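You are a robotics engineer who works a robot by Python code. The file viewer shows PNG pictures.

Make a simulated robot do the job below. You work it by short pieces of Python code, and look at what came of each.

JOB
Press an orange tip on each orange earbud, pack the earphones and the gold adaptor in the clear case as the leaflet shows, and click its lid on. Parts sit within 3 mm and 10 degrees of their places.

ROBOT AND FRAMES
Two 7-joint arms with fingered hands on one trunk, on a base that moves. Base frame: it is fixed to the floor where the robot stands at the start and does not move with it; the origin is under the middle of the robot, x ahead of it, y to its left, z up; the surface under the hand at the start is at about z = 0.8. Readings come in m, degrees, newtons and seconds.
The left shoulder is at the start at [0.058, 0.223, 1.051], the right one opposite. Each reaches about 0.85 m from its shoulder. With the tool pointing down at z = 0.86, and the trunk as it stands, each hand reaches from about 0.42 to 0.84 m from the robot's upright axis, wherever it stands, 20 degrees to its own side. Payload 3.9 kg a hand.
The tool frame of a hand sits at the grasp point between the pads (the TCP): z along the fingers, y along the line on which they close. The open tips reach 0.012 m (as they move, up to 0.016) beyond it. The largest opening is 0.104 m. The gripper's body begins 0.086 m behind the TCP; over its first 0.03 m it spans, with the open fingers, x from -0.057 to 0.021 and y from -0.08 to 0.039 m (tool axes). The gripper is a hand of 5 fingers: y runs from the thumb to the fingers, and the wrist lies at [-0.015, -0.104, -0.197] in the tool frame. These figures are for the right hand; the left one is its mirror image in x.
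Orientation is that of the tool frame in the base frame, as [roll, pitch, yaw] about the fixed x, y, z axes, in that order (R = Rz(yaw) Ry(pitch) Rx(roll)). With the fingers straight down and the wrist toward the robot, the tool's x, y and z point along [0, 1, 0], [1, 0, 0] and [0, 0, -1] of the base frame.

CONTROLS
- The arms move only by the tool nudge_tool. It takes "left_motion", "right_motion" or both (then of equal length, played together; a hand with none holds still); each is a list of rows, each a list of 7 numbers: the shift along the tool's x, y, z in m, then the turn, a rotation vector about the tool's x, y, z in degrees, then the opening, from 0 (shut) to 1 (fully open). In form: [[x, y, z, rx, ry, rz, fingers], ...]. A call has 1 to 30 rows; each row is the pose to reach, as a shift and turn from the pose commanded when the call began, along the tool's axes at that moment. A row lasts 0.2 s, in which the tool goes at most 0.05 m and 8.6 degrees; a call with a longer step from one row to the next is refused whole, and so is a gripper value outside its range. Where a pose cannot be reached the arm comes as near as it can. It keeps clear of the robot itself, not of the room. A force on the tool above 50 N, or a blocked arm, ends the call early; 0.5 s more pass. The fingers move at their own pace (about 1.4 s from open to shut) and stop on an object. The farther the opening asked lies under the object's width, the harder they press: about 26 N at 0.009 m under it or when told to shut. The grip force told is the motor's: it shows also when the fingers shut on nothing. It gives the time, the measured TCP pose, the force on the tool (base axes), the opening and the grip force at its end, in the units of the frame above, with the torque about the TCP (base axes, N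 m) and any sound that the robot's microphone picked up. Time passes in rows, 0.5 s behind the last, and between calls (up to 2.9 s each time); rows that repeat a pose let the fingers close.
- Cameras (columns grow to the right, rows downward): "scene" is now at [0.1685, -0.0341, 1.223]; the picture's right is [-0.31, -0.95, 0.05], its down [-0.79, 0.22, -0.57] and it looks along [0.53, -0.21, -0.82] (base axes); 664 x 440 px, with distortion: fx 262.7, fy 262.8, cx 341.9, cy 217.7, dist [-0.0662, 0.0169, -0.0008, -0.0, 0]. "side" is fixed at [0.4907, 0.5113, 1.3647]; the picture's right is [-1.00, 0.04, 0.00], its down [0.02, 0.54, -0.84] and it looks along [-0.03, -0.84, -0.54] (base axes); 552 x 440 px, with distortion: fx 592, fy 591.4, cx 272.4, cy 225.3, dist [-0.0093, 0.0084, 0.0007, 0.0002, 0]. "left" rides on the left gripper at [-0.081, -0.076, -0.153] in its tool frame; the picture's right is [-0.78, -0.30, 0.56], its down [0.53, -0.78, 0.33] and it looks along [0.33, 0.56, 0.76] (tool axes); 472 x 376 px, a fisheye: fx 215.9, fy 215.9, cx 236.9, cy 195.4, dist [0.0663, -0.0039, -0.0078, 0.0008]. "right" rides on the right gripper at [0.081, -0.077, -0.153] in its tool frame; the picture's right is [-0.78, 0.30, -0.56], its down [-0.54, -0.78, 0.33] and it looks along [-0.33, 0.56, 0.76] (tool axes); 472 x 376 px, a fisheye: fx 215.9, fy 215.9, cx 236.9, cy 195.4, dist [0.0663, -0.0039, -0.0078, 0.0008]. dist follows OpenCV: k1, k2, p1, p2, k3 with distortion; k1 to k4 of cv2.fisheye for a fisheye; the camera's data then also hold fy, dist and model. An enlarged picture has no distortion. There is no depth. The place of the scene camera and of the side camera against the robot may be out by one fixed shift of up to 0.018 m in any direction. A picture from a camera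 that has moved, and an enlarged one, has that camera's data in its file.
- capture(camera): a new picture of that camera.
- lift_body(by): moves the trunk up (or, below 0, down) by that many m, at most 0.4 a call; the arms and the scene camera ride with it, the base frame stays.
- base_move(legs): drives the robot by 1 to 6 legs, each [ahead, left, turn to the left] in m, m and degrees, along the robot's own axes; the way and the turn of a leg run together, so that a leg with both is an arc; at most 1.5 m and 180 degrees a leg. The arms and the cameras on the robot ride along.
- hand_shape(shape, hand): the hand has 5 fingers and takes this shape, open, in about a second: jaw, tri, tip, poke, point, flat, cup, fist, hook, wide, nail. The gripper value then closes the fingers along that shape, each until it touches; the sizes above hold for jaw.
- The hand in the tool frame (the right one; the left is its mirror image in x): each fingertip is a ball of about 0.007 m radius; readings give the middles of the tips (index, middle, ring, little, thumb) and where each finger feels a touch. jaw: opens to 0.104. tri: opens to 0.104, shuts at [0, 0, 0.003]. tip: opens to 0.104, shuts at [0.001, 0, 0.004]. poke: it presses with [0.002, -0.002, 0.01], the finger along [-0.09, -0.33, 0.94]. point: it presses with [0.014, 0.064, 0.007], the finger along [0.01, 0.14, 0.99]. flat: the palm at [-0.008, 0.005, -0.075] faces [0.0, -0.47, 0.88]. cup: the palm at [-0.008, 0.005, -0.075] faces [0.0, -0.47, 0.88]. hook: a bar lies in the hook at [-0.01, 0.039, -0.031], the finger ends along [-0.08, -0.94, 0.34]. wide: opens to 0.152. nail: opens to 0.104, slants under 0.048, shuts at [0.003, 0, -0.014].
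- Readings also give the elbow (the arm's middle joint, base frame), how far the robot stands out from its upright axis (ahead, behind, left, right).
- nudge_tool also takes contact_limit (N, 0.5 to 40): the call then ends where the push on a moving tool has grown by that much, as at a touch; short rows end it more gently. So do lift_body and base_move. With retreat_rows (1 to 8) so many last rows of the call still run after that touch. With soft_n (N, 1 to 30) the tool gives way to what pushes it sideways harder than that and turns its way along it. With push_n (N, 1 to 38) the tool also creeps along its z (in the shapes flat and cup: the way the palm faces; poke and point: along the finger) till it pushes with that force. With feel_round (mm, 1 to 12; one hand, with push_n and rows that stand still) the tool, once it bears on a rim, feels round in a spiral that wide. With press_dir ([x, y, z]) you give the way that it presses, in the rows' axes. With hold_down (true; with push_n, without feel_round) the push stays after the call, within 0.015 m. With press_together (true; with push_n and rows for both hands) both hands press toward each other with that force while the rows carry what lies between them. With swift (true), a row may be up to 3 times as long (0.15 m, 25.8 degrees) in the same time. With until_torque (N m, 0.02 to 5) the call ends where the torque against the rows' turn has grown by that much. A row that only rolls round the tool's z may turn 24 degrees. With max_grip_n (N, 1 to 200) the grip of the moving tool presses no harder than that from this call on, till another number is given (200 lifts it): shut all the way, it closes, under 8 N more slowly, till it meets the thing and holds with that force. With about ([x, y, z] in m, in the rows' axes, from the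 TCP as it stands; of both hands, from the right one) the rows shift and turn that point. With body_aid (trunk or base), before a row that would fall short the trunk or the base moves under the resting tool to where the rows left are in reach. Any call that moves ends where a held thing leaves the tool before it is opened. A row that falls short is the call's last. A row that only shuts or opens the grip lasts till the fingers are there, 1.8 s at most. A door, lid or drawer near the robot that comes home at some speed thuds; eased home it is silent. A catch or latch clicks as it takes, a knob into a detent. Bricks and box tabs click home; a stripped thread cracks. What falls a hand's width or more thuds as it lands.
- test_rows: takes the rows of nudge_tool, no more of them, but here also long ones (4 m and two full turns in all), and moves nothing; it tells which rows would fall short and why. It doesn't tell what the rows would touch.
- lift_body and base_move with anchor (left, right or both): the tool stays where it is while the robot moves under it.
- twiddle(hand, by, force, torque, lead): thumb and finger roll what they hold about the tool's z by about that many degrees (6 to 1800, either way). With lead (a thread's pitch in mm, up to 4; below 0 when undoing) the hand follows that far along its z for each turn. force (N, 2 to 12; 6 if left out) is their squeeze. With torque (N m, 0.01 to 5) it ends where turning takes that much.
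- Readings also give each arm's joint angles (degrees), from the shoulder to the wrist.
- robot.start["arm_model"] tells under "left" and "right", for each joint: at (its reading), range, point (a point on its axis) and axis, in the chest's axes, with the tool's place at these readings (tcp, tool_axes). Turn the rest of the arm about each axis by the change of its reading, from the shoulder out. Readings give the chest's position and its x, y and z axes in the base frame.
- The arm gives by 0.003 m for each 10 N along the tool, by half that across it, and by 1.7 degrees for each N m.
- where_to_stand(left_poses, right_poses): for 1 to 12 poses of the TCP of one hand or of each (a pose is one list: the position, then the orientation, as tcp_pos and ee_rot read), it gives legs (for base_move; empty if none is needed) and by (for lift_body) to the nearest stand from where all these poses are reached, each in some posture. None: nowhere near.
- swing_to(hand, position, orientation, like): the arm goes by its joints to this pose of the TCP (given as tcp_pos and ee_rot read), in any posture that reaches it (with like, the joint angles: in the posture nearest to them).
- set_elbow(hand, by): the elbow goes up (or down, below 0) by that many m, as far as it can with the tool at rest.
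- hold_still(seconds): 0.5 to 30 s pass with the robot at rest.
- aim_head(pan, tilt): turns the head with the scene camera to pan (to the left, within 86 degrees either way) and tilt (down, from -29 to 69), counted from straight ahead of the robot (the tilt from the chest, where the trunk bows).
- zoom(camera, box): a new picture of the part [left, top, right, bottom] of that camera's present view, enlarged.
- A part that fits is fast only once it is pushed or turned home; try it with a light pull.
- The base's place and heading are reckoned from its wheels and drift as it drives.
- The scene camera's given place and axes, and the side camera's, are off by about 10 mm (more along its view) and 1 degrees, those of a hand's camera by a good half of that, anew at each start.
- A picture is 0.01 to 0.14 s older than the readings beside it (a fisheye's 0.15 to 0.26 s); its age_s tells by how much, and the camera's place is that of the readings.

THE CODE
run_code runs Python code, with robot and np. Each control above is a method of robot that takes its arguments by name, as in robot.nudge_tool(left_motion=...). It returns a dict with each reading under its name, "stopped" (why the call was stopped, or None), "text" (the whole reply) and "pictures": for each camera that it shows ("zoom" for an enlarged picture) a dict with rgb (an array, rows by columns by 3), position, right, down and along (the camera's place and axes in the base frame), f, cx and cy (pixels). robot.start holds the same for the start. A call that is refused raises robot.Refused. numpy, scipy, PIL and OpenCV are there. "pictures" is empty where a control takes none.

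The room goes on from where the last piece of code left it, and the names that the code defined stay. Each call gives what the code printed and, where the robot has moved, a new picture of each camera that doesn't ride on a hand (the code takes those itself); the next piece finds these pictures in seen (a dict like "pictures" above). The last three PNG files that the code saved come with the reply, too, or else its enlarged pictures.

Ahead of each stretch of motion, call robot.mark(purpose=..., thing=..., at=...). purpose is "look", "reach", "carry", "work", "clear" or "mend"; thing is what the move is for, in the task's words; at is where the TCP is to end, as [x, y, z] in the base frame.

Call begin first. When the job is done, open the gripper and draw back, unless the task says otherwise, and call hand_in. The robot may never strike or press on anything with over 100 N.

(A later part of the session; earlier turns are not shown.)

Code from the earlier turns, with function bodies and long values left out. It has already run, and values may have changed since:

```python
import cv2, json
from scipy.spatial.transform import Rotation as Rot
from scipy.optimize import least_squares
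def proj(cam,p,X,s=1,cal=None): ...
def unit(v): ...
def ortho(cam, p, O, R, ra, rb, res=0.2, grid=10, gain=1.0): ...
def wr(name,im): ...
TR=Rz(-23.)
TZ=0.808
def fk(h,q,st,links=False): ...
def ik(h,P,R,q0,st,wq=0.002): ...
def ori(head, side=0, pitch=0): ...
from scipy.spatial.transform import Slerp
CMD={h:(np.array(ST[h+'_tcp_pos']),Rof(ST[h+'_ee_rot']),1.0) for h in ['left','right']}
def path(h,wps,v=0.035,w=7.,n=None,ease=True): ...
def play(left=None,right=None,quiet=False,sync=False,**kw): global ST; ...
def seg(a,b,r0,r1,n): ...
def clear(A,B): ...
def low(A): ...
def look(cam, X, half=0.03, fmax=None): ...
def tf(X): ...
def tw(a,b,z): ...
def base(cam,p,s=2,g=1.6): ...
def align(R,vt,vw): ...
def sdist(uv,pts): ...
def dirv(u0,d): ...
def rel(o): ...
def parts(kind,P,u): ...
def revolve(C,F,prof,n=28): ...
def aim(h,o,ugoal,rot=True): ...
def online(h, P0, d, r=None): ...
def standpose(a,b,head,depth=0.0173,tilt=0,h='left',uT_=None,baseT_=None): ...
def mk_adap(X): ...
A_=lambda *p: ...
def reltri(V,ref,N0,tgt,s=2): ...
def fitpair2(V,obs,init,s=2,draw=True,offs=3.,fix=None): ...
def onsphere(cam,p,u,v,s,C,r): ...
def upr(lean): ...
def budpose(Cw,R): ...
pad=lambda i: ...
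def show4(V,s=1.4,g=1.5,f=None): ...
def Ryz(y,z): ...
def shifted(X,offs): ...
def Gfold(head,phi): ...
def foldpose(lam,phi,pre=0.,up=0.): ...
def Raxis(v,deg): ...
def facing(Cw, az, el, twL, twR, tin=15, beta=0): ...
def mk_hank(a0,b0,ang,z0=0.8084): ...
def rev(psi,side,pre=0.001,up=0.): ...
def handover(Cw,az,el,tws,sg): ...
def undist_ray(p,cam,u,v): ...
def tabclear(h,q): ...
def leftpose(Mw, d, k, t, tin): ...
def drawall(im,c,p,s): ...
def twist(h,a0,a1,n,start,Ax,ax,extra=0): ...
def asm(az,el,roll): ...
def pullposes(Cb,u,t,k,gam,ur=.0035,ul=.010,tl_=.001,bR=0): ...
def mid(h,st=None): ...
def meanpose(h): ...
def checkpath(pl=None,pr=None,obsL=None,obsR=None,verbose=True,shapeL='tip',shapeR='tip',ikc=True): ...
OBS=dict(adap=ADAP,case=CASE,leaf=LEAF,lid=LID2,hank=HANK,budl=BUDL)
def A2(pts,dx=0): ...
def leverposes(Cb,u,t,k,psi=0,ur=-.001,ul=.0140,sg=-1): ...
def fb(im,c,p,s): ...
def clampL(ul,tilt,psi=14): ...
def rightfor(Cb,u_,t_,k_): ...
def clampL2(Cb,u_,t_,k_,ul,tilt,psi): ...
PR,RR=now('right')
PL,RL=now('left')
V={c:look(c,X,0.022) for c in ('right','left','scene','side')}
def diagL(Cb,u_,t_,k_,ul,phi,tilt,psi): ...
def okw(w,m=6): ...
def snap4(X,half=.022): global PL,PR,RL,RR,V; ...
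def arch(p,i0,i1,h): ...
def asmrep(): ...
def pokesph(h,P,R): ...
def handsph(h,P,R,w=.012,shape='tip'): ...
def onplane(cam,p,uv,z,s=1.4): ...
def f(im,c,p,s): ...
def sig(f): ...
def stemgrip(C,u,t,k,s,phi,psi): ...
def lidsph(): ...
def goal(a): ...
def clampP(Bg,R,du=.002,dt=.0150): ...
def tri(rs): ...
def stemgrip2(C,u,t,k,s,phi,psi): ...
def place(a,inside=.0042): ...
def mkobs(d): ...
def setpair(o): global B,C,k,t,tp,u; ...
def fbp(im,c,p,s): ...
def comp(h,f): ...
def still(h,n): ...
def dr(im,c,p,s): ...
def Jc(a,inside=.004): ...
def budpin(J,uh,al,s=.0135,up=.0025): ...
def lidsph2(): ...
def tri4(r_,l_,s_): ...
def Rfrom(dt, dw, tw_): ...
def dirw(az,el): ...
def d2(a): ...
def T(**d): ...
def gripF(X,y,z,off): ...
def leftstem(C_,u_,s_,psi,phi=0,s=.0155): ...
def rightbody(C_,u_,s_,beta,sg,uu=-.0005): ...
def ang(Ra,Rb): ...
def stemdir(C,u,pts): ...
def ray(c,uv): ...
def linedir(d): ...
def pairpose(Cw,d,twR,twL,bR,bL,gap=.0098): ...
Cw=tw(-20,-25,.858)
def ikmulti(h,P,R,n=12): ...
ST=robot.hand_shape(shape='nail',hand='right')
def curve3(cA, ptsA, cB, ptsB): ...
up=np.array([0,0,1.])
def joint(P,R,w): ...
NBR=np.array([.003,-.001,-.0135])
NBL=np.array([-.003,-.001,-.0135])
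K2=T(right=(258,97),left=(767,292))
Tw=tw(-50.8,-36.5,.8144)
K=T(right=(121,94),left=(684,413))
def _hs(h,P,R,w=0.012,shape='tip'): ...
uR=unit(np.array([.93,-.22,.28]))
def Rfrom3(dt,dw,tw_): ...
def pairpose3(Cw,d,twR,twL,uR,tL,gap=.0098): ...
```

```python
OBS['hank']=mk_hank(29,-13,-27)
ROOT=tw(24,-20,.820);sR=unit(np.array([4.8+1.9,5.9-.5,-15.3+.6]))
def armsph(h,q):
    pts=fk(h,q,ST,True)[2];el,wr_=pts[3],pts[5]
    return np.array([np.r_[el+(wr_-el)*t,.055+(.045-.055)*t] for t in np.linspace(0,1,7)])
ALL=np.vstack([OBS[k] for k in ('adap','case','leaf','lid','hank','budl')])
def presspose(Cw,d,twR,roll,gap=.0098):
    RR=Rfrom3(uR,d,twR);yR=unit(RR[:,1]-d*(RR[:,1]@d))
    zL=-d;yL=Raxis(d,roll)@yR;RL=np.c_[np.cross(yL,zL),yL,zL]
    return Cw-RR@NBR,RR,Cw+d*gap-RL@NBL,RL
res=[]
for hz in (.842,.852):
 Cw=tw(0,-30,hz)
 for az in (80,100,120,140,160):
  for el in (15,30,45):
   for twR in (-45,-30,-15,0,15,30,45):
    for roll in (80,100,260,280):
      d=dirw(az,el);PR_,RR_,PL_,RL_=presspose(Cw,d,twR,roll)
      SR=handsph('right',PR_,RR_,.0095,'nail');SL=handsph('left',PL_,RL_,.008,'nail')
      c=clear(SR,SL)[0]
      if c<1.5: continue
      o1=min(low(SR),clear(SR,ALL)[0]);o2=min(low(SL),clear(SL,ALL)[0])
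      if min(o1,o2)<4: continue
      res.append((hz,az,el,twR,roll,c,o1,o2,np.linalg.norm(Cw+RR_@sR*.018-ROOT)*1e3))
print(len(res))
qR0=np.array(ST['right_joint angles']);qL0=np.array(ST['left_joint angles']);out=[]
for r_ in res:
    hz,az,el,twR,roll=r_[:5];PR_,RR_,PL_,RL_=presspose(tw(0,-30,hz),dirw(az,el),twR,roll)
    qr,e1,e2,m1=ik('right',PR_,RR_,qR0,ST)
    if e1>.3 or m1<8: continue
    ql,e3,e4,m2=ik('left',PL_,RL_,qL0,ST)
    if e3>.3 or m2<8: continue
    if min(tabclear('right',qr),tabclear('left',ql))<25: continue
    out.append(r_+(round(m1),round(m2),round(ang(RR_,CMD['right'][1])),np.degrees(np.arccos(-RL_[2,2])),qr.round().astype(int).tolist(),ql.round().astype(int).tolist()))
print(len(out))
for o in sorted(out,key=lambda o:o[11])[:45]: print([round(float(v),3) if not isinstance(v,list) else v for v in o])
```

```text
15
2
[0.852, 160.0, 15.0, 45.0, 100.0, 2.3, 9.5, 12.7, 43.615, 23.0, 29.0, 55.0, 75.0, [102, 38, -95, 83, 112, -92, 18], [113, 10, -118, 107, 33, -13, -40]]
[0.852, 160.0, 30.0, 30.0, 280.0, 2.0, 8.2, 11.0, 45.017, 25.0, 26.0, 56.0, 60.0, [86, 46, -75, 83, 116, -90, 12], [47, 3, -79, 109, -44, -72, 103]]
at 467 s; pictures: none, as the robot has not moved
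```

```python
d=dirw(120,30)
rel_={}
for roll in list(range(60,125,5))+list(range(240,305,5)):
    PR_,RR_,PL_,RL_=presspose(Cw,d,0,roll);rel_[roll]=clear(handsph('right',PR_,RR_,.0095,'nail'),handsph('left',PL_,RL_,.008,'nail'))
print({k:(float(v[0]),v[1],v[2]) for k,v in rel_.items()})
from scipy.spatial import cKDTree
SR0=handsph('right',np.zeros(3),np.eye(3),.0095,'nail');SL0=handsph('left',np.zeros(3),np.eye(3),.008,'nail')
NEAR=np.vstack([OBS[k] for k in ('adap','case','lid','hank','budl')]);LEAF=OBS['leaf']
def qclear(S0,P,R,O):
    X=P+S0[:,:3]@R.T;keep=X[:,2]-S0[:,3]<.875
    lo=(X[:,2]-S0[:,3]).min()-TZ
    if not keep.any(): return lo*1e3
    D=np.linalg.norm(X[keep,None]-O[None,:,:3],axis=2)-S0[keep,3][:,None]-O[None,:,3]
    return min(lo,D.min())*1e3
res=[]
for (a_,b_,hz) in ((-5,-25,.85),(-5,-25,.86),(10,-10,.86),(-15,-30,.845)):
 Cw=tw(a_,b_,hz)
 for az in (70,90,110,130,150,170):
  for el in (10,25,40,55):
   for twR in (-45,-30,-15,0,15,30,45,60):
    for roll in (100,275):
      d=dirw(az,el);PR_,RR_,PL_,RL_=presspose(Cw,d,twR,roll)
      o1=qclear(SR0,PR_,RR_,NEAR);o2=qclear(SL0,PL_,RL_,NEAR)
      if min(o1,o2)<5: continue
      res.append((a_,b_,hz,az,el,twR,roll,o1,o2,np.linalg.norm(Cw+RR_@sR*.018-ROOT)*1e3))
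print(len(res))
out=[]
for r_ in res:
    a_,b_,hz,az,el,twR,roll=r_[:7]
    if r_[9]>57: continue
    PR_,RR_,PL_,RL_=presspose(tw(a_,b_,hz),dirw(az,el),twR,roll)
    qr,e1,e2,m1=ik('right',PR_,RR_,qR0,ST)
    if e1>.3 or m1<8: continue
    ql,e3,e4,m2=ik('left',PL_,RL_,qL0,ST)
    if e3>.3 or m2<8: continue
    if min(tabclear('right',qr),tabclear('left',ql))<25: continue
    out.append(r_+(round(m1),round(m2),round(ang(RR_,CMD['right'][1])),np.degrees(np.arccos(-RL_[2,2])),qr.round().astype(int).tolist(),ql.round().astype(int).tolist()))
print(len(out))
for o in sorted(out,key=lambda o:o[12])[:50]: print([round(float(v),3 if abs(v)<1 else None) if not isinstance(v,list) else v for v in o])
```

```text
{60: (-2.6, 15, 15), 65: (-2.0, 15, 15), 70: (-1.4, 15, 15), 75: (-0.7, 15, 15), 80: (-0.1, 15, 15), 85: (0.5, 15, 15), 90: (1.1, 15, 15), 95: (1.7, 15, 15), 100: (2.3, 15, 15), 105: (2.0, 15, 0), 110: (1.3, 15, 0), 115: (0.7, 15, 0), 120: (-0.0, 15, 0), 240: (-0.9, 15, 0), 245: (-0.3, 15, 0), 250: (0.4, 15, 0), 255: (1.1, 15, 0), 260: (1.8, 15, 0), 265: (2.4, 15, 0), 270: (3.0, 15, 0), 275: (2.6, 15, 15), 280: (2.0, 15, 15), 285: (1.4, 15, 15), 290: (0.8, 15, 15), 295: (0.2, 15, 15), 300: (-0.4, 15, 15)}
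134
31
[10, -10, 0.86, 150, 40, 15, 275, 11, 18, 54, 34, 30, 54, 50, [62, 47, -44, 90, 110, -81, 22], [53, 14, -70, 114, -16, -48, 74]]
[-5, -25, 0.86, 170, 10, 45, 100, 12, 18, 55, 22, 30, 57, 80, [106, 36, -99, 86, 110, -93, 13], [98, 14, -103, 114, 26, -35, -45]]
[10, -10, 0.86, 130, 40, 30, 275, 5, 18, 51, 35, 34, 57, 50, [64, 50, -48, 92, 108, -80, 39], [53, 17, -64, 110, 9, -36, 64]]
[10, -10, 0.86, 170, 10, 45, 100, 17, 13, 55, 22, 33, 57, 80, [106, 32, -99, 80, 110, -93, 10], [100, 16, -105, 111, 28, -31, -46]]
[-5, -25, 0.86, 150, 25, 45, 100, 11, 24, 52, 22, 38, 58, 65, [97, 41, -88, 81, 118, -93, 23], [91, 15, -86, 100, 92, -44, -116]]
[-5, -25, 0.86, 150, 25, 45, 275, 11, 11, 52, 22, 30, 58, 65, [97, 41, -88, 81, 118, -93, 23], [42, 7, -73, 112, -43, -61, 109]]
[-5, -25, 0.86, 170, 25, 30, 100, 15, 18, 56, 24, 32, 58, 65, [93, 43, -82, 83, 116, -91, 6], [100, 9, -94, 105, 66, -51, -81]]
[10, -10, 0.86, 150, 25, 45, 100, 14, 24, 53, 21, 24, 58, 65, [97, 37, -89, 75, 118, -94, 20], [121, 8, -123, 96, -22, 18, 20]]
[10, -10, 0.86, 150, 25, 45, 275, 14, 10, 53, 21, 31, 58, 65, [97, 37, -89, 75, 118, -94, 20], [42, 8, -70, 111, -41, -58, 109]]
[10, -10, 0.86, 170, 25, 30, 100, 17, 16, 56, 23, 33, 58, 65, [94, 39, -83, 77, 116, -92, 4], [100, 10, -94, 103, 69, -49, -85]]
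[-5, -25, 0.86, 170, 40, 0.0, 275, 7, 19, 57, 31, 29, 60, 50, [57, 47, -39, 89, 116, -84, 6], [57, 8, -81, 115, -29, -69, 74]]
[10, -10, 0.86, 150, 40, 30, 275, 9, 22, 53, 25, 30, 60, 50, [78, 44, -64, 78, 118, -90, 19], [54, 11, -72, 114, -19, -61, 87]]
[10, -10, 0.86, 170, 40, 0.0, 275, 17, 20, 56, 31, 31, 60, 50, [60, 44, -41, 84, 115, -84, 5], [59, 10, -80, 113, -27, -66, 75]]
[-5, -25, 0.86, 90, 25, 30, 100, 5, 12, 54, 21, 19, 61, 65, [56, 58, -41, 123, 75, -78, 97], [95, -3, -85, 56, 124, -91, 153]]
[-5, -25, 0.86, 170, 40, 15, 275, 8, 20, 55, 24, 26, 63, 50, [74, 45, -60, 81, 121, -91, 4], [52, 3, -79, 113, -34, -78, 82]]
[10, -10, 0.86, 170, 40, 15, 275, 11, 20, 55, 24, 28, 63, 50, [77, 42, -62, 75, 121, -91, 3], [55, 5, -78, 112, -32, -76, 83]]
[10, -10, 0.86, 130, 40, 45, 275, 7, 15, 50, 25, 31, 64, 50, [78, 45, -66, 79, 119, -90, 34], [52, 14, -64, 113, 3, -49, 79]]
[10, -10, 0.86, 130, 25, 60, 100, 6, 30, 48, 18, 37, 66, 65, [98, 36, -93, 70, 124, -97, 34], [97, 14, -97, 80, -36, 51, 18]]
[-5, -25, 0.86, 170, 25, 45, 100, 8, 28, 54, 18, 36, 67, 65, [103, 33, -99, 75, 122, -97, 3], [95, 13, -92, 107, 61, -44, -70]]
[-5, -25, 0.86, 170, 25, 45, 275, 8, 11, 54, 18, 18, 67, 65, [103, 33, -99, 75, 122, -97, 3], [40, -5, -77, 104, -57, -83, 111]]
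[10, -10, 0.86, 170, 25, 45, 100, 11, 24, 55, 16, 37, 67, 65, [103, 29, -100, 68, 122, -99, 1], [95, 14, -91, 105, 65, -43, -76]]
[10, -10, 0.86, 170, 25, 45, 275, 11, 11, 55, 16, 20, 67, 65, [103, 29, -100, 68, 122, -99, 1], [42, -3, -76, 103, -54, -82, 112]]
[10, -10, 0.86, 170, 40, 30, 100, 6, 29, 55, 16, 28, 69, 50, [90, 35, -83, 65, 127, -99, -1], [102, 5, -90, 91, 90, -60, -97]]
[10, -10, 0.86, 170, 40, 30, 275, 6, 22, 55, 16, 22, 69, 50, [90, 35, -83, 65, 127, -99, -1], [50, -1, -75, 109, -36, -84, 90]]
[-5, -25, 0.86, 150, 25, 60, 100, 5, 32, 49, 14, 34, 70, 65, [104, 31, -104, 69, 127, -101, 17], [111, 14, -113, 100, -35, 15, 38]]
[-5, -25, 0.86, 150, 25, 60, 275, 5, 17, 49, 14, 25, 70, 65, [104, 31, -104, 69, 127, -101, 17], [41, 2, -71, 112, -39, -71, 115]]
[10, -10, 0.86, 150, 25, 60, 100, 8, 32, 50, 12, 37, 70, 65, [103, 26, -105, 61, 127, -103, 14], [108, 16, -110, 96, -39, 20, 38]]
[10, -10, 0.86, 150, 25, 60, 275, 8, 10, 50, 12, 26, 70, 65, [103, 26, -105, 61, 127, -103, 14], [42, 3, -69, 111, -37, -68, 115]]
[10, -10, 0.86, 70, 25, 15, 100, 14, 9, 54, 10, 11, 73, 65, [61, 51, -51, 134, 41, -92, 133], [99, -12, -90, 38, 121, -100, 116]]
[10, -10, 0.86, 170, 25, 60, 100, 6, 33, 52, 9, 37, 77, 65, [107, 18, -114, 57, 127, -106, -4], [95, 17, -95, 107, 57, -31, -59]]
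[10, -10, 0.86, 170, 25, 60, 275, 6, 16, 52, 9, 14, 77, 65, [107, 18, -114, 57, 127, -106, -4], [40, -9, -73, 101, -53, -88, 119]]
at 467 s; pictures: none, as the robot has not moved
```

```python
RLp=ori(-22,25,0);PLp=Tw-RLp@NBL
qLp=ik('left',PLp,RLp,np.array([95,-10,-95,95,50,-95,85.]),ST)
print(qLp[0].round(),qLp[1:])
SLp=np.vstack([handsph('left',PLp,RLp,.02,'nail'),armsph('left',qLp[0])])
print({k:clear(SLp[:-7],o) for k,o in OBS.items() if k in('lid','hank','case')},low(SLp))
for (a_,b_,hz,az,el,twR) in ((0,-20,.858,150,33,30),(5,-15,.858,150,33,30),(10,-10,.86,150,40,15),(5,-20,.86,150,30,35),(5,-20,.86,160,30,30),(10,-20,.862,150,30,35)):
    Cw=tw(a_,b_,hz);PR_,RR_,PL_,RL_=presspose(Cw,dirw(az,el),twR,272)
    qr,e1,e2,m1=ik('right',PR_,RR_,qR0,ST);ql,e3,e4,m2=ik('left',PL_,RL_,qL0,ST)
    SR=handsph('right',PR_,RR_,.0095,'nail');J=PR_+RR_@np.array([.012,.028,-.018]);stp=Cw+RR_@sR*.018
    print((a_,b_,hz,az,el,twR),round(m1),round(m2),'obs',round(qclear(SR0,PR_,RR_,NEAR)),round(qclear(SL0,PL_,RL_,NEAR)),'leaf',clear(SR,LEAF)[0],'vs left pick',clear(np.vstack([SR,armsph('right',qr)]),SLp),'cord',round((np.linalg.norm(J-stp)+np.linalg.norm(J-ROOT))*1e3),'J',tf(J),ql.round().astype(int).tolist())
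```

```text
[ 103.  -17. -103.   92.   54.  -97.   80.] (np.float64(0.005584216844829199), np.float64(0.002469211157164579), np.float64(5.627216975489212))
{'case': (np.float64(22.5), 8, 10), 'lid': (np.float64(-5.5), 15, 252), 'hank': (np.float64(15.0), 6, 6)} -0.3
(0, -20, 0.858, 150, 33, 30) 28 30 obs 11 16 leaf 48.5 vs left pick (np.float64(-0.4), 18, 30) cord 70 J [ 9.9  8.2 36.9] [47, 11, -72, 114, -32, -53, 90]
(5, -15, 0.858, 150, 33, 30) 28 31 obs 12 16 leaf 44.3 vs left pick (np.float64(5.2), 18, 30) cord 72 J [14.9 13.2 36.9] [47, 12, -71, 113, -31, -52, 90]
(10, -10, 0.86, 150, 40, 15) 34 31 obs 11 17 leaf 42.0 vs left pick (np.float64(5.7), 18, 30) cord 80 J [24.3 17.2 45.7] [53, 15, -70, 113, -14, -46, 70]
(5, -20, 0.86, 150, 30, 35) 25 32 obs 15 17 leaf 46.2 vs left pick (np.float64(5.9), 18, 29) cord 68 J [13.7  7.8 36.4] [46, 10, -72, 112, -36, -54, 97]
(5, -20, 0.86, 160, 30, 30) 25 30 obs 15 15 leaf 48.4 vs left pick (np.float64(8.3), 18, 29) cord 72 J [10.2  9.3 38.6] [49, 7, -78, 111, -43, -66, 99]
(10, -20, 0.862, 150, 30, 35) 25 33 obs 18 20 leaf 42.6 vs left pick (np.float64(10.5), 18, 29) cord 69 J [18.7  7.8 38.4] [47, 10, -72, 111, -35, -54, 97]
at 467 s; pictures: none, as the robot has not moved
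```

```python
Cw=tw(15,-20,.862);dP=dirw(150,30);PRw,RRw,PLe,RLe=presspose(Cw,dP,35,272)
Tpin=tw(-51,-34.8,.8152)
RLp=ori(-16,22,0);PLp=Tpin-RLp@NBL
bh=dirw(97,0)
PLpre=PLp+up*.014-bh*.008
print('open left vs right',clear(handsph('left',*CMD['left'][:2],.104,'tip'),handsph('right',*CMD['right'][:2],.0095,'nail')))
P0,R0c,_=CMD['right'];C0=P0+R0c@NBR
sl=Slerp([0,1],Rot.from_matrix([R0c,RRw]))
def bp(X,f): R=sl(f).as_matrix();return (X-R@NBR,R,0.)
pr=path('right',[bp(C0+up*.016,0),bp(tw(-12,-30,.848),.3),bp(Cw,1)],v=.02,w=6,n=15)
CMD['left']=(CMD['left'][0],CMD['left'][1],1.0)
RLm=ori(-16,-5,0)
pl=[(CMD['left'][0],CMD['left'][1],g) for g in (.86,.72,.58,.44,.3)]
sv=CMD['left'];CMD['left']=pl[-1]
pl+=[pl[-1]]*2+path('left',[(tw(-58,-8,.856),RLm,.2),(PLpre+up*.010,ori(-16,18,0),.19),(PLpre,RLp,.19)],n=14);CMD['left']=sv
checkpath(pl,pr,OBS,OBS,shapeL='nail',shapeR='nail')
print([float(clear(handsph('left',*pl[i][:2],max(pl[i][2]*.104,.01),'nail' if pl[i][2]<.46 else 'tip'),handsph('right',*pr[min(i,len(pr)-1)][:2],.0095,'nail'))[0]) for i in range(len(pl))])
print([round(qclear(SR0,*p[:2],NEAR)) for p in pr],max(ang(pr[i][1],pr[i+1][1]) for i in range(len(pr)-1)),max(ang(pl[i][1],pl[i+1][1]) for i in range(len(pl)-1)))
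```

```text
open left vs right (np.float64(27.7), 0, 12)
21 rows {'l-adap': (35.7, 0), 'l-case': (27.5, 20), 'l-leaf': (138.2, 20), 'l-lid': (7.3, 20), 'l-hank': (23.3, 20), 'l-budl': (41.2, 20), 'l-low': (14.5, 20), 'l-ikerr': (-0.0, 20), 'l-margin': (4.2, 20), 'l-tab': (121.0, 0), 'r-adap': (66.9, 14), 'r-case': (11.2, 0), 'r-leaf': (38.1, 14), 'r-lid': (4.7, 0), 'r-hank': (14.0, 0), 'r-budl': (24.1, 0), 'r-low': (11.0, 0), 'r-ikerr': (-0.0, 20), 'r-margin': (9.8, 0), 'r-tab': (103.0, 0), 'hands': (-4.3, 17)} {'left': [107, -19, -102, 90, 60, -97, 86], 'right': [94, 45, -85, 80, 121, -86, 18]}
[27.4, 29.7, 34.1, 36.4, 41.6, 47.7, 49.8, 48.6, 48.3, 47.7, 42.9, 37.3, 32.2, 26.8, 20.7, 11.4, 2.5, -3.6, -2.7, 1.4, 7.3]
[5, 11, 16, 19, 19, 19, 19, 19, 19, 20, 20, 20, 20, 19, 19] 4.2634175511220285 4.370553935860059
at 467 s; pictures: none, as the robot has not moved
```

```python
ah=dirw(7,0)
pl=[(sv[0],sv[1],g) for g in (.86,.72,.58,.44,.3)]
CMD['left']=pl[-1]
pl+=path('left',[(tw(-75,-5,.852),RLm,.2),(PLpre+up*.008-ah*.016,ori(-16,20,0),.19),(PLpre,RLp,.19)],n=14);CMD['left']=sv
w_=checkpath(pl,pr,OBS,OBS,shapeL='nail',shapeR='nail')
print([float(clear(handsph('left',*pl[i][:2],max(pl[i][2]*.104,.01),'nail' if pl[i][2]<.46 else 'tip'),handsph('right',*pr[min(i,len(pr)-1)][:2],.0095,'nail'))[0]) for i in range(len(pl))])
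```

```text
19 rows {'l-adap': (35.7, 0), 'l-case': (27.5, 18), 'l-leaf': (138.2, 18), 'l-lid': (7.3, 18), 'l-hank': (23.3, 18), 'l-budl': (41.2, 18), 'l-low': (14.5, 18), 'l-ikerr': (-0.0, 18), 'l-margin': (4.2, 18), 'l-tab': (121.0, 0), 'r-adap': (66.9, 14), 'r-case': (11.2, 0), 'r-leaf': (38.1, 14), 'r-lid': (4.7, 0), 'r-hank': (14.0, 0), 'r-budl': (24.1, 0), 'r-low': (11.0, 0), 'r-ikerr': (-0.0, 18), 'r-margin': (9.8, 0), 'r-tab': (103.0, 0), 'hands': (7.2, 18)} {'left': [107, -19, -102, 90, 60, -97, 86], 'right': [94, 45, -85, 80, 121, -86, 18]}
[27.4, 29.7, 34.1, 36.4, 41.6, 43.6, 47.2, 49.8, 47.9, 43.7, 39.1, 33.7, 27.6, 22.3, 18.8, 14.9, 13.8, 16.0, 7.3]
at 467 s; pictures: none, as the robot has not moved
```

```python
Cw=tw(20,-20,.863);PRw,RRw,PLe,RLe=presspose(Cw,dP,35,272)
pr=path('right',[bp(C0+up*.016,0),bp(tw(-10,-30,.848),.3),bp(Cw,1)],v=.02,w=6,n=15)
robot.mark(purpose='reach',thing='second orange tip (the right hand lifts the right earbud meanwhile)',at=PLp.tolist())
ST=robot.hand_shape(shape='nail',hand='left')
r=play(left=pl+[pl[-1]]*2,right=pr)
snap4(Tpin+up*.004,0.028)
Vb=look('right',Cw,.025);wr('z2.png',base('right',Vb,1.4,1.5))
```

```text
left [ 0.412  -0.157   0.8182] [179.6 -21.7  74.2] dev mm [-0.7  0.3  0.4] deg 0.5 F [0.5, 0.0, -0.4] w 0.0199 g 0.1
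    q [  99  -17  -96   91   51 -104   82] idx [-0.0033, 0.0171, -0.0126] th [-0.0019, -0.0185, -0.0149]
right [ 0.4722 -0.1701  0.8537] [-133.8  -34.5  102.8] dev mm [-1.2 -0.2  0.7] deg 0.1 F [0.2, -0.2, 0.3] w 0.0074 g 5.7
    q [  74   37  -49   79  100 -104   25] idx [0.0035, 0.0089, -0.0142] th [0.0025, -0.0135, -0.0155]
  > left_mean force: [0.18, -0.29, -0.16]
  > right_mean force: [0.11, 0.3, -0.48]
  > right_touch: [[0.0031, 0.0055, -0.0144], -, -, -, [0.0026, -0.0073, -0.0139]]
  > left joints allow a turn about the tool's z of: [130.0, -20.0]
  > right joints allow a turn about the tool's z of: [110.0, -70.0]
[('right', 660), ('left', 660), ('scene', 929), ('side', 772)]
at 474 s; pictures: scene, side, z0.png, z1.png, z2.png
```

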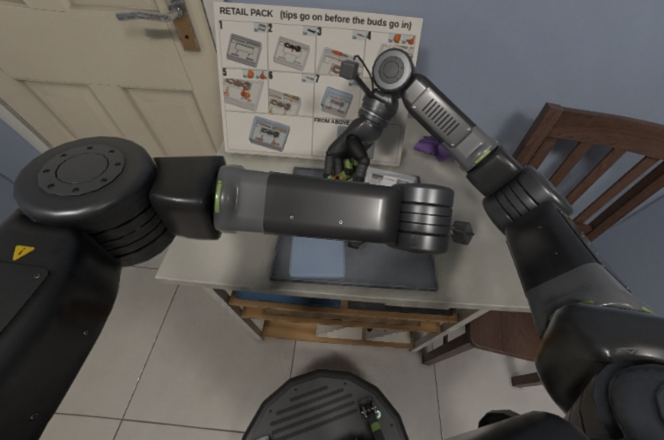

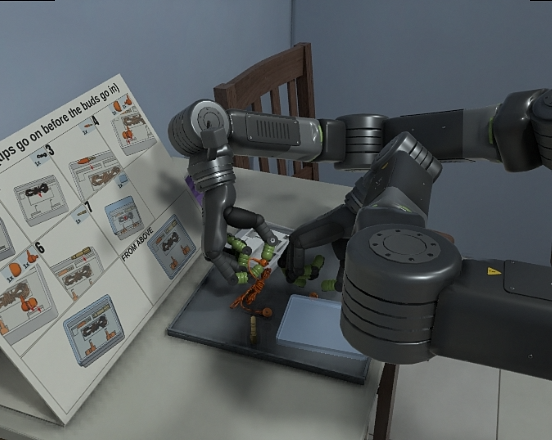

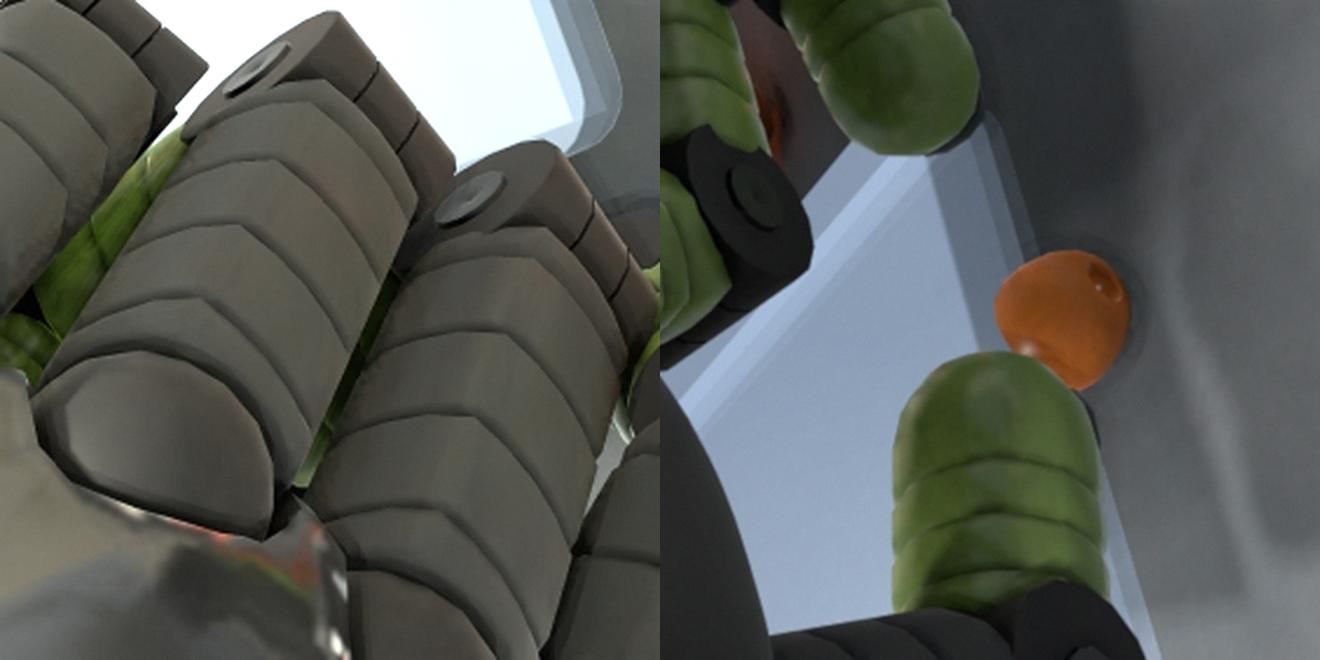

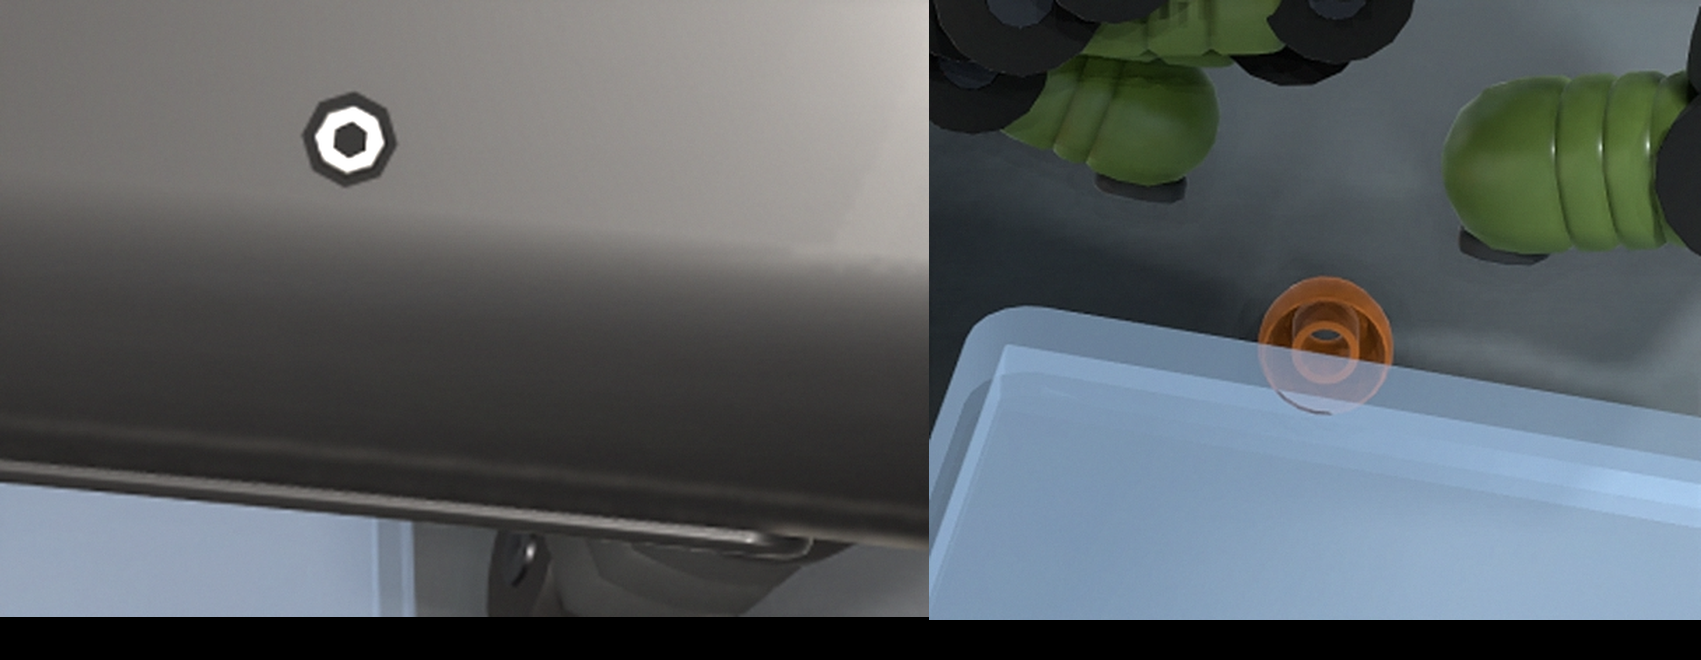

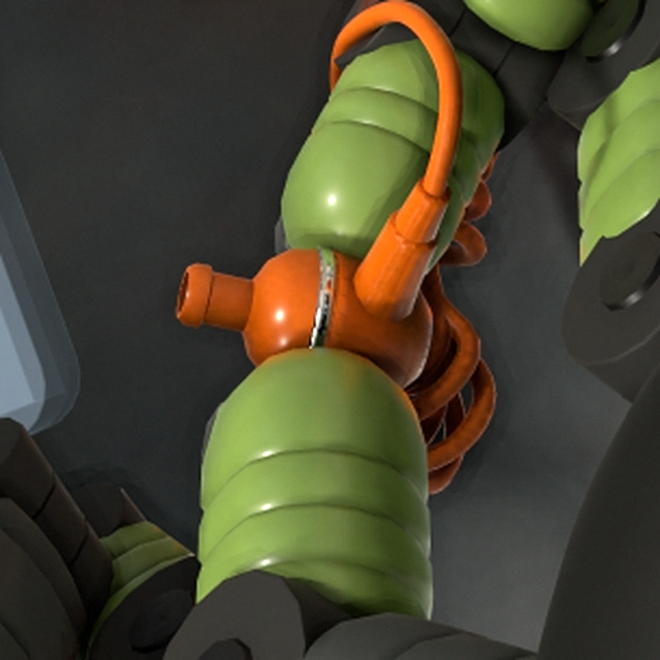

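```python
Fi=T(left=(902,79),side=(1157,123))
Ft=T(left=(997,452),side=(1529,165))
Tc=T(left=(1063,319),side=(1326,340))
for nm,X in (('idx',Fi),('th',Ft),('tip',Tc)): print(nm,np.round((X-PL)@RL*1e3,1))
M=(Fi+Ft)/2;print('mid',tf(M),'tip-mid',tf(Tc)-tf(M),'heading',np.degrees(np.arctan2(*(tf(Fi)-tf(Ft))[[1,0]])))
for p in [(1100,317),(1400,366),(1650,408)]: print('lid top edge',tf(onplane('side',V['side'],(p[0]-929,p[1]),.8203)))
# model fit of the tip
obs=mkobs({('tip','left'):{'sil':[(995,302),(1005,277),(1030,260),(1060,251),(1090,252),(1113,268),(1128,295),(1131,320),(1122,352),(1105,378),(1085,390)],'hole':[(1105,282)]},('tip','side'):{'basering':[(1326,278),(1280,295),(1259,345),(1278,395),(1326,413),(1375,394),(1392,348),(1373,295)]}})
def fittip(V,obs,B0,t0,s=1.4):
    def res(x):
        B=B0+x[:3]*1e-3;t=dirv(t0,x[3:5]*.02);G=parts('tip',B,t);e=[]
        for (k_,c),fs in obs.items():
            sc_=V[c]['f']*s/np.linalg.norm(B-V[c]['position'])*1e-3
            for f,pts in fs.items():
                uv=proj(c,V[c],G[f].reshape(-1,3),s)
                e+=list((uv[0]-pts).ravel()/sc_/.15) if f=='hole' else list(sdist(uv,pts)/sc_/.15)
        return np.array(e)
    sol=least_squares(res,np.zeros(5),loss='soft_l1');print('rms',np.sqrt((sol.fun**2).mean()).round(2));return B0+sol.x[:3]*1e-3,dirv(t0,sol.x[3:5]*.02)
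Bt,tt=fittip(V,obs,tw(-51,-33,.816),dirw(-88,-14));print(tf(Bt),TR.T@tt,'pinch point',tf(Bt+tt*.0022))
```

```text
[-32.4 -42.8  15.7] [ 0.  0. -0. -0.]
[-66.8 -47.5  17. ] [-0.2 -0.4  0.4  0.2]
[-51.6 -37.1  -0.1] [-0.3 -0.5  0.5  0.3]
idx [ -4.   16.4 -13.9]
th [ -3.8 -18.4 -15.5]
tip [-2.3 -2.2  3.6]
mid [-49.6 -45.1  16.3] tip-mid [ -2.    8.  -16.4] heading 7.78003066448257
lid top edge [-33.1 -25.5   6.3]
lid top edge [-60.5 -28.9   6.3]
lid top edge [-83.  -31.5   6.3]
rms 3.5
[-52.3 -34.5   1.4] [ 0.182  -0.8562 -0.4836] pinch point [-51.9 -36.4   0.3]
at 474 s; pictures: none, as the robot has not moved
```

```python
P0,R0c,_=CMD['left'];Mt=(M-PL)@RL
Rn=ori(-15,25,0)
def lp(D,R,g): return (P0+R0c@Mt+TR@np.array(D)*1e-3-R@Mt,R,g)
pl=path('left',[lp((-2,4.5,-9),Rn,.175),lp((-2.3,7.8,-12),Rn,.175)],n=5)
print(ik('left',*pl[-1][:2],np.array(ST['left_joint angles']),ST))
play(left=pl,contact_limit=5)
r=play(left=still('left',5),push_n=2,sync=True)
snap4(Tpin+up*.002,0.022)
```

```text
(array([ 105.3716,  -19.2273, -103.3844,   89.2404,   58.7388,  -99.2247,   85.6481]), np.float64(0.006825247964347691), np.float64(0.002988486769526685), np.float64(3.7726585422792596))
left [ 0.413  -0.1498  0.807 ] [179.5 -24.8  75.4] dev mm [-0.6 -1.2  0.7] deg 0.5 F [-0.6, -0.6, -0.3] w 0.0189 g 0.1
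    q [  99  -18  -98   90   51 -106   82] idx [-0.0033, 0.0171, -0.0126] th [-0.0032, -0.0168, -0.0148]
  > right_touch: [[0.003, 0.005, -0.015], -, -, -, [0.0033, -0.0068, -0.0138]]
  > left joints allow a turn about the tool's z of: [130.0, -10.0]
left [ 0.4144 -0.1495  0.8048] [179.4 -24.7  75.3] dev mm [0. 0. 0.] deg 0.0 F [-0.5, 0.1, 1.2] w 0.0185 g 0.0
    q [  98  -18  -98   90   51 -105   82] idx [-0.0031, 0.0161, -0.0133] th [-0.0019, -0.017, -0.0152]
  > left_mean force: [-0.19, -0.26, 0.42]
  > left_touch: [[-0.0056, 0.0132, -0.0071], -, -, -, [-0.0076, -0.012, -0.0085]]
  > right_mean force: [-0.07, 0.05, 0.21]
  > right_touch: [[0.0028, 0.0054, -0.0151], -, -, -, [0.0033, -0.0078, -0.0143]]
  > left joints allow a turn about the tool's z of: [130.0, -20.0]
[('right', 660), ('left', 660), ('scene', 929), ('side', 772)]
at 477 s; pictures: scene, side, z0.png, z1.png
```

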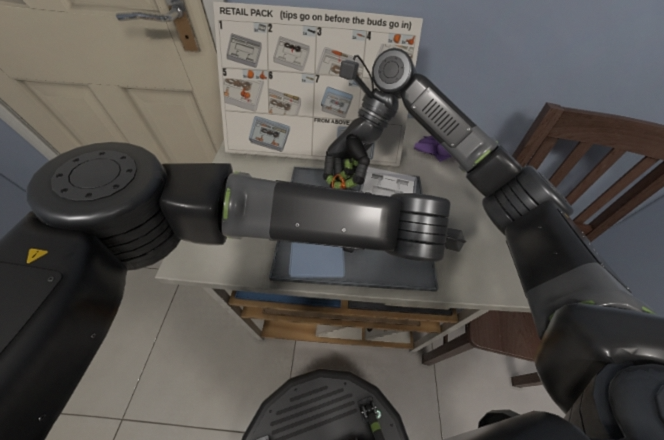

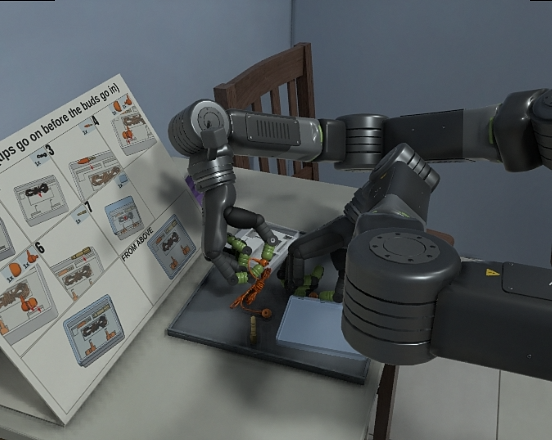

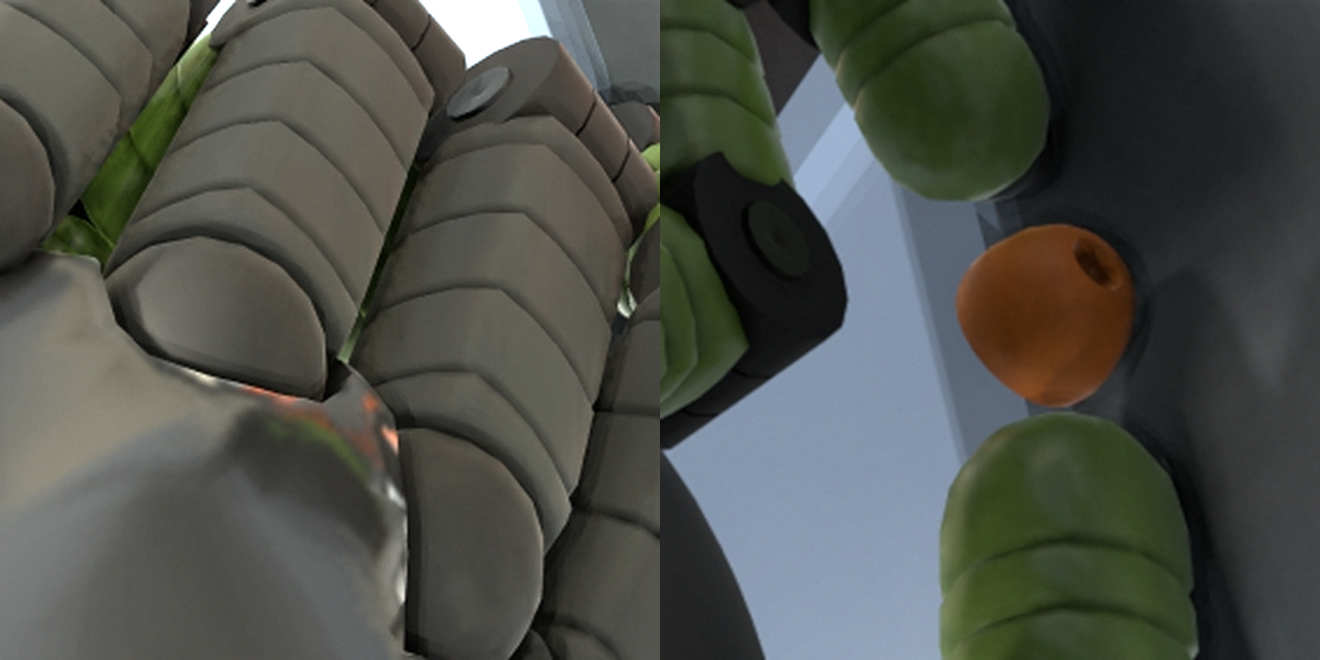

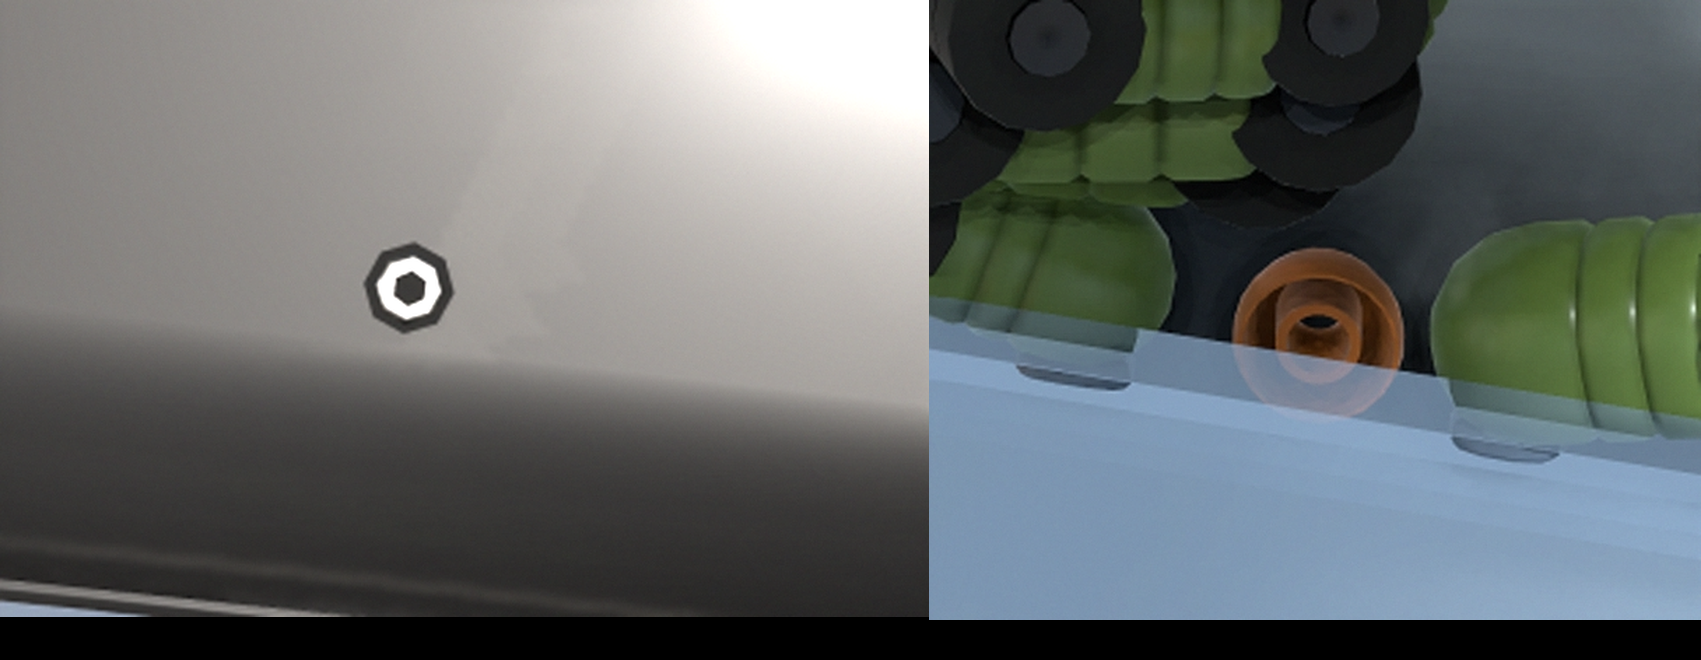

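```python
Fi=T(left=(951,103),side=(1095,277))
Ft=T(left=(1066,540),side=(1540,334))
Tc=T(left=(1046,315),side=(1319,333))
for nm,X in (('idx',Fi),('th',Ft),('tip',Tc)): print(nm,np.round((X-PL)@RL*1e3,1))
e=unit(Fi-Ft);o_=(Tc-Ft)-e*((Tc-Ft)@e);print('tip centre off line (table)',np.round(o_@TR*1e3,1))
obs=mkobs({('tip','left'):{'sil':[(957,305),(968,270),(992,245),(1025,228),(1060,223),(1095,229),(1120,252),(1133,285),(1131,325),(1115,365),(1090,395),(1062,407),(1030,398),(995,370),(968,338)],'hole':[(1098,264)]},('tip','side'):{'basering':[(1322,249),(1262,272),(1234,335),(1258,396),(1319,420),(1382,394),(1403,337),(1380,272)]}})
Bt,tt=fittip(V,obs,tw(-52,-34,.816),dirw(-78,-22));X=Bt+tt*.0018;print(tf(Bt),TR.T@tt,'pinch point',tf(X),'off line',np.round(((X-Ft)-e*((X-Ft)@e))@TR*1e3,1),'axial',((X-Ft)-e*((X-Ft)@e))@tt*1e3)
im=base('left',V['left'],1.4,2.2);ims=base('side',V['side'],1.4,1.8)
for c,i_ in (('left',im),('side',ims)):
    G=parts('tip',Bt,tt)
    for f in ('sil','basering'):
        uv=proj(c,V[c],G[f].reshape(-1,3),1.4).astype(np.float32);cv2.polylines(i_,[cv2.convexHull(uv).astype(np.int32)],True,(0,255,255),1)
wr('z0.png',np.hstack([im[:617],ims[:617]]))
```

```text
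[-34.5 -34.1   2.7] [ 0.3  0.5 -0.5 -0.4]
[-67.3 -38.5   3.2] [-0.1 -0.2  0.3  0.1]
[-51.3 -36.6   0.1] [-0. -0.  0.  0.]
idx [ -3.7  15.3 -13.8]
th [ -3.1 -17.8 -14.5]
tip [ -4.8  -1.7 -11.7]
tip centre off line (table) [-0.  -0.2 -2.9]
rms 2.21
[-52.  -34.5   1.5] [ 0.2568 -0.8855 -0.3873] pinch point [-51.5 -36.1   0.8] off line [-0.1  0.3 -2.2] axial 0.6117802340110704
at 477 s; pictures: z0.png
```

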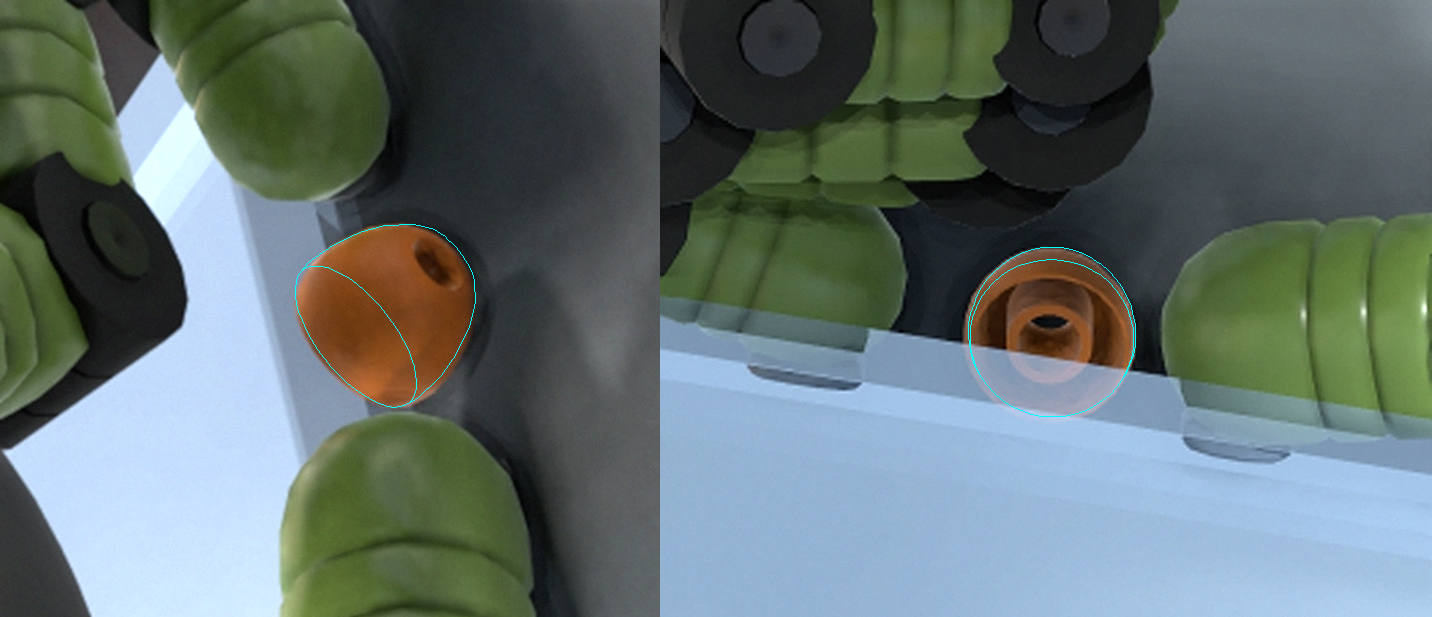

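```python
TPt=(X-PL)@RL;tbt=-tt@RL;print('ring centre in tool',TPt*1e3,'base dir',tbt)
TPt=np.array([-.0042,-.0012,-.0125])
RIM=np.array([np.r_[tw(a,94,.8094),.003] for a in np.arange(-150,20,4)])
P0,R0c,_=CMD['left'];C0=P0+R0c@TPt
def tp_(X,R,g=0.): return (X-R@TPt,R,g)
for tau in (50,55,60):
  for hd in (-16,-30):
    Rs=ori(hd,-tau,0);Xs=tw(-80,50,.8203+.0065+.005);Ps=Xs-Rs@TPt
    S=handsph('left',Ps,Rs,.009,'nail');q,e,er,m=ik('left',Ps,Rs,np.array([66,18,-57,120,43,-78,78.]),ST)
    print(tau,hd,'theta',np.degrees(np.arcsin(-(Rs@tbt)[2])).round(),'low',low(S),'rim',clear(S,RIM),'lid',clear(S,OBS['lid']),'adap',clear(S,OBS['adap'])[0],round(e,1),round(m),q.round(),tabclear('left',q))
p=look('side',tw(-80,70,.815),.07);wr('z0.png',ortho('side',p,tw(0,0,.8124),TR,(-160,10),(20,130),res=.25,gain=1.2))
```

```text
ring centre in tool [ -4.0984  -1.8633 -12.0874] base dir [ 0.9913 -0.127   0.0331]
50 -16 theta 51.0 low -0.0 rim (np.float64(1.8), 53, 23) lid (np.float64(5.2), 15, 215) adap 22.2 0.0 22 [ 49.  30. -55. 122.  44. -55.  74.] 82
50 -30 theta 51.0 low -0.0 rim (np.float64(-3.1), 53, 26) lid (np.float64(5.1), 15, 215) adap 18.7 0.0 30 [ 52.  29. -52. 114.  66. -54.  50.] 68
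55 -16 theta 56.0 low -4.5 rim (np.float64(-1.4), 53, 23) lid (np.float64(4.9), 15, 215) adap 22.4 0.0 23 [ 46.  30. -53. 121.  46. -50.  72.] 73
55 -30 theta 56.0 low -4.5 rim (np.float64(-7.6), 53, 26) lid (np.float64(4.8), 15, 215) adap 18.0 0.0 31 [ 51.  30. -53. 113.  71. -49.  48.] 59
60 -16 theta 61.0 low -8.9 rim (np.float64(-3.6), 53, 23) lid (np.float64(4.7), 15, 214) adap 22.6 0.0 24 [ 44.  31. -52. 120.  49. -45.  71.] 61
60 -30 theta 61.0 low -8.9 rim (np.float64(-9.9), 53, 26) lid (np.float64(4.5), 15, 215) adap 17.3 0.0 33 [ 50.  31. -54. 111.  77. -44.  45.] 48
at 477 s; pictures: z0.png
```

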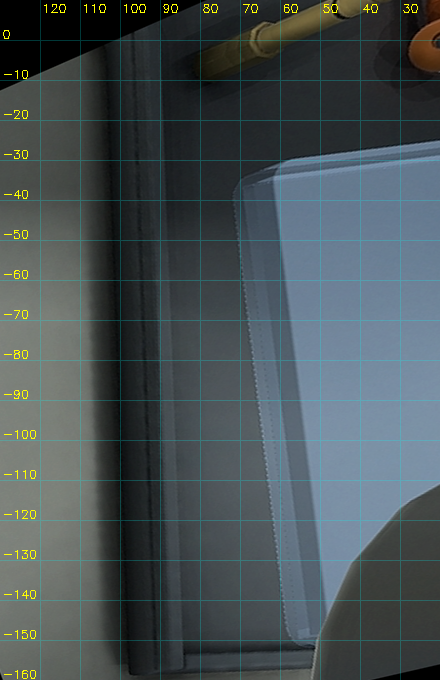

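```python
P0,R0c,g0=CMD['left']
r=play(left=[(P0,R0c,0.)]*5,push_n=3,max_grip_n=3,sync=True)
snap4(Tpin+up*.002,0.022)
```

```text
left [ 0.4135 -0.149   0.8052] [179.4 -24.7  75.3] dev mm [0. 0. 0.] deg 0.0 F [-0.5, -0.4, 2.5] w 0.0087 g 3.1
    q [  98  -18  -98   90   51 -105   82] idx [-0.0039, 0.0107, -0.0138] th [-0.0022, -0.0134, -0.0149]
  > left_mean force: [0.59, -0.23, 2.47]
  > left_touch: [[-0.0057, 0.0052, -0.0104], -, -, -, [-0.0035, -0.0073, -0.0139]]
  > right_mean force: [0.02, 0.03, -0.13]
  > right_touch: [[0.0028, 0.0047, -0.015], -, -, -, [0.0021, -0.0069, -0.0141]]
  > left joints allow a turn about the tool's z of: [130.0, -20.0]
[('right', 660), ('left', 660), ('scene', 929), ('side', 772)]
at 478 s; pictures: scene, side, z0.png, z1.png
```

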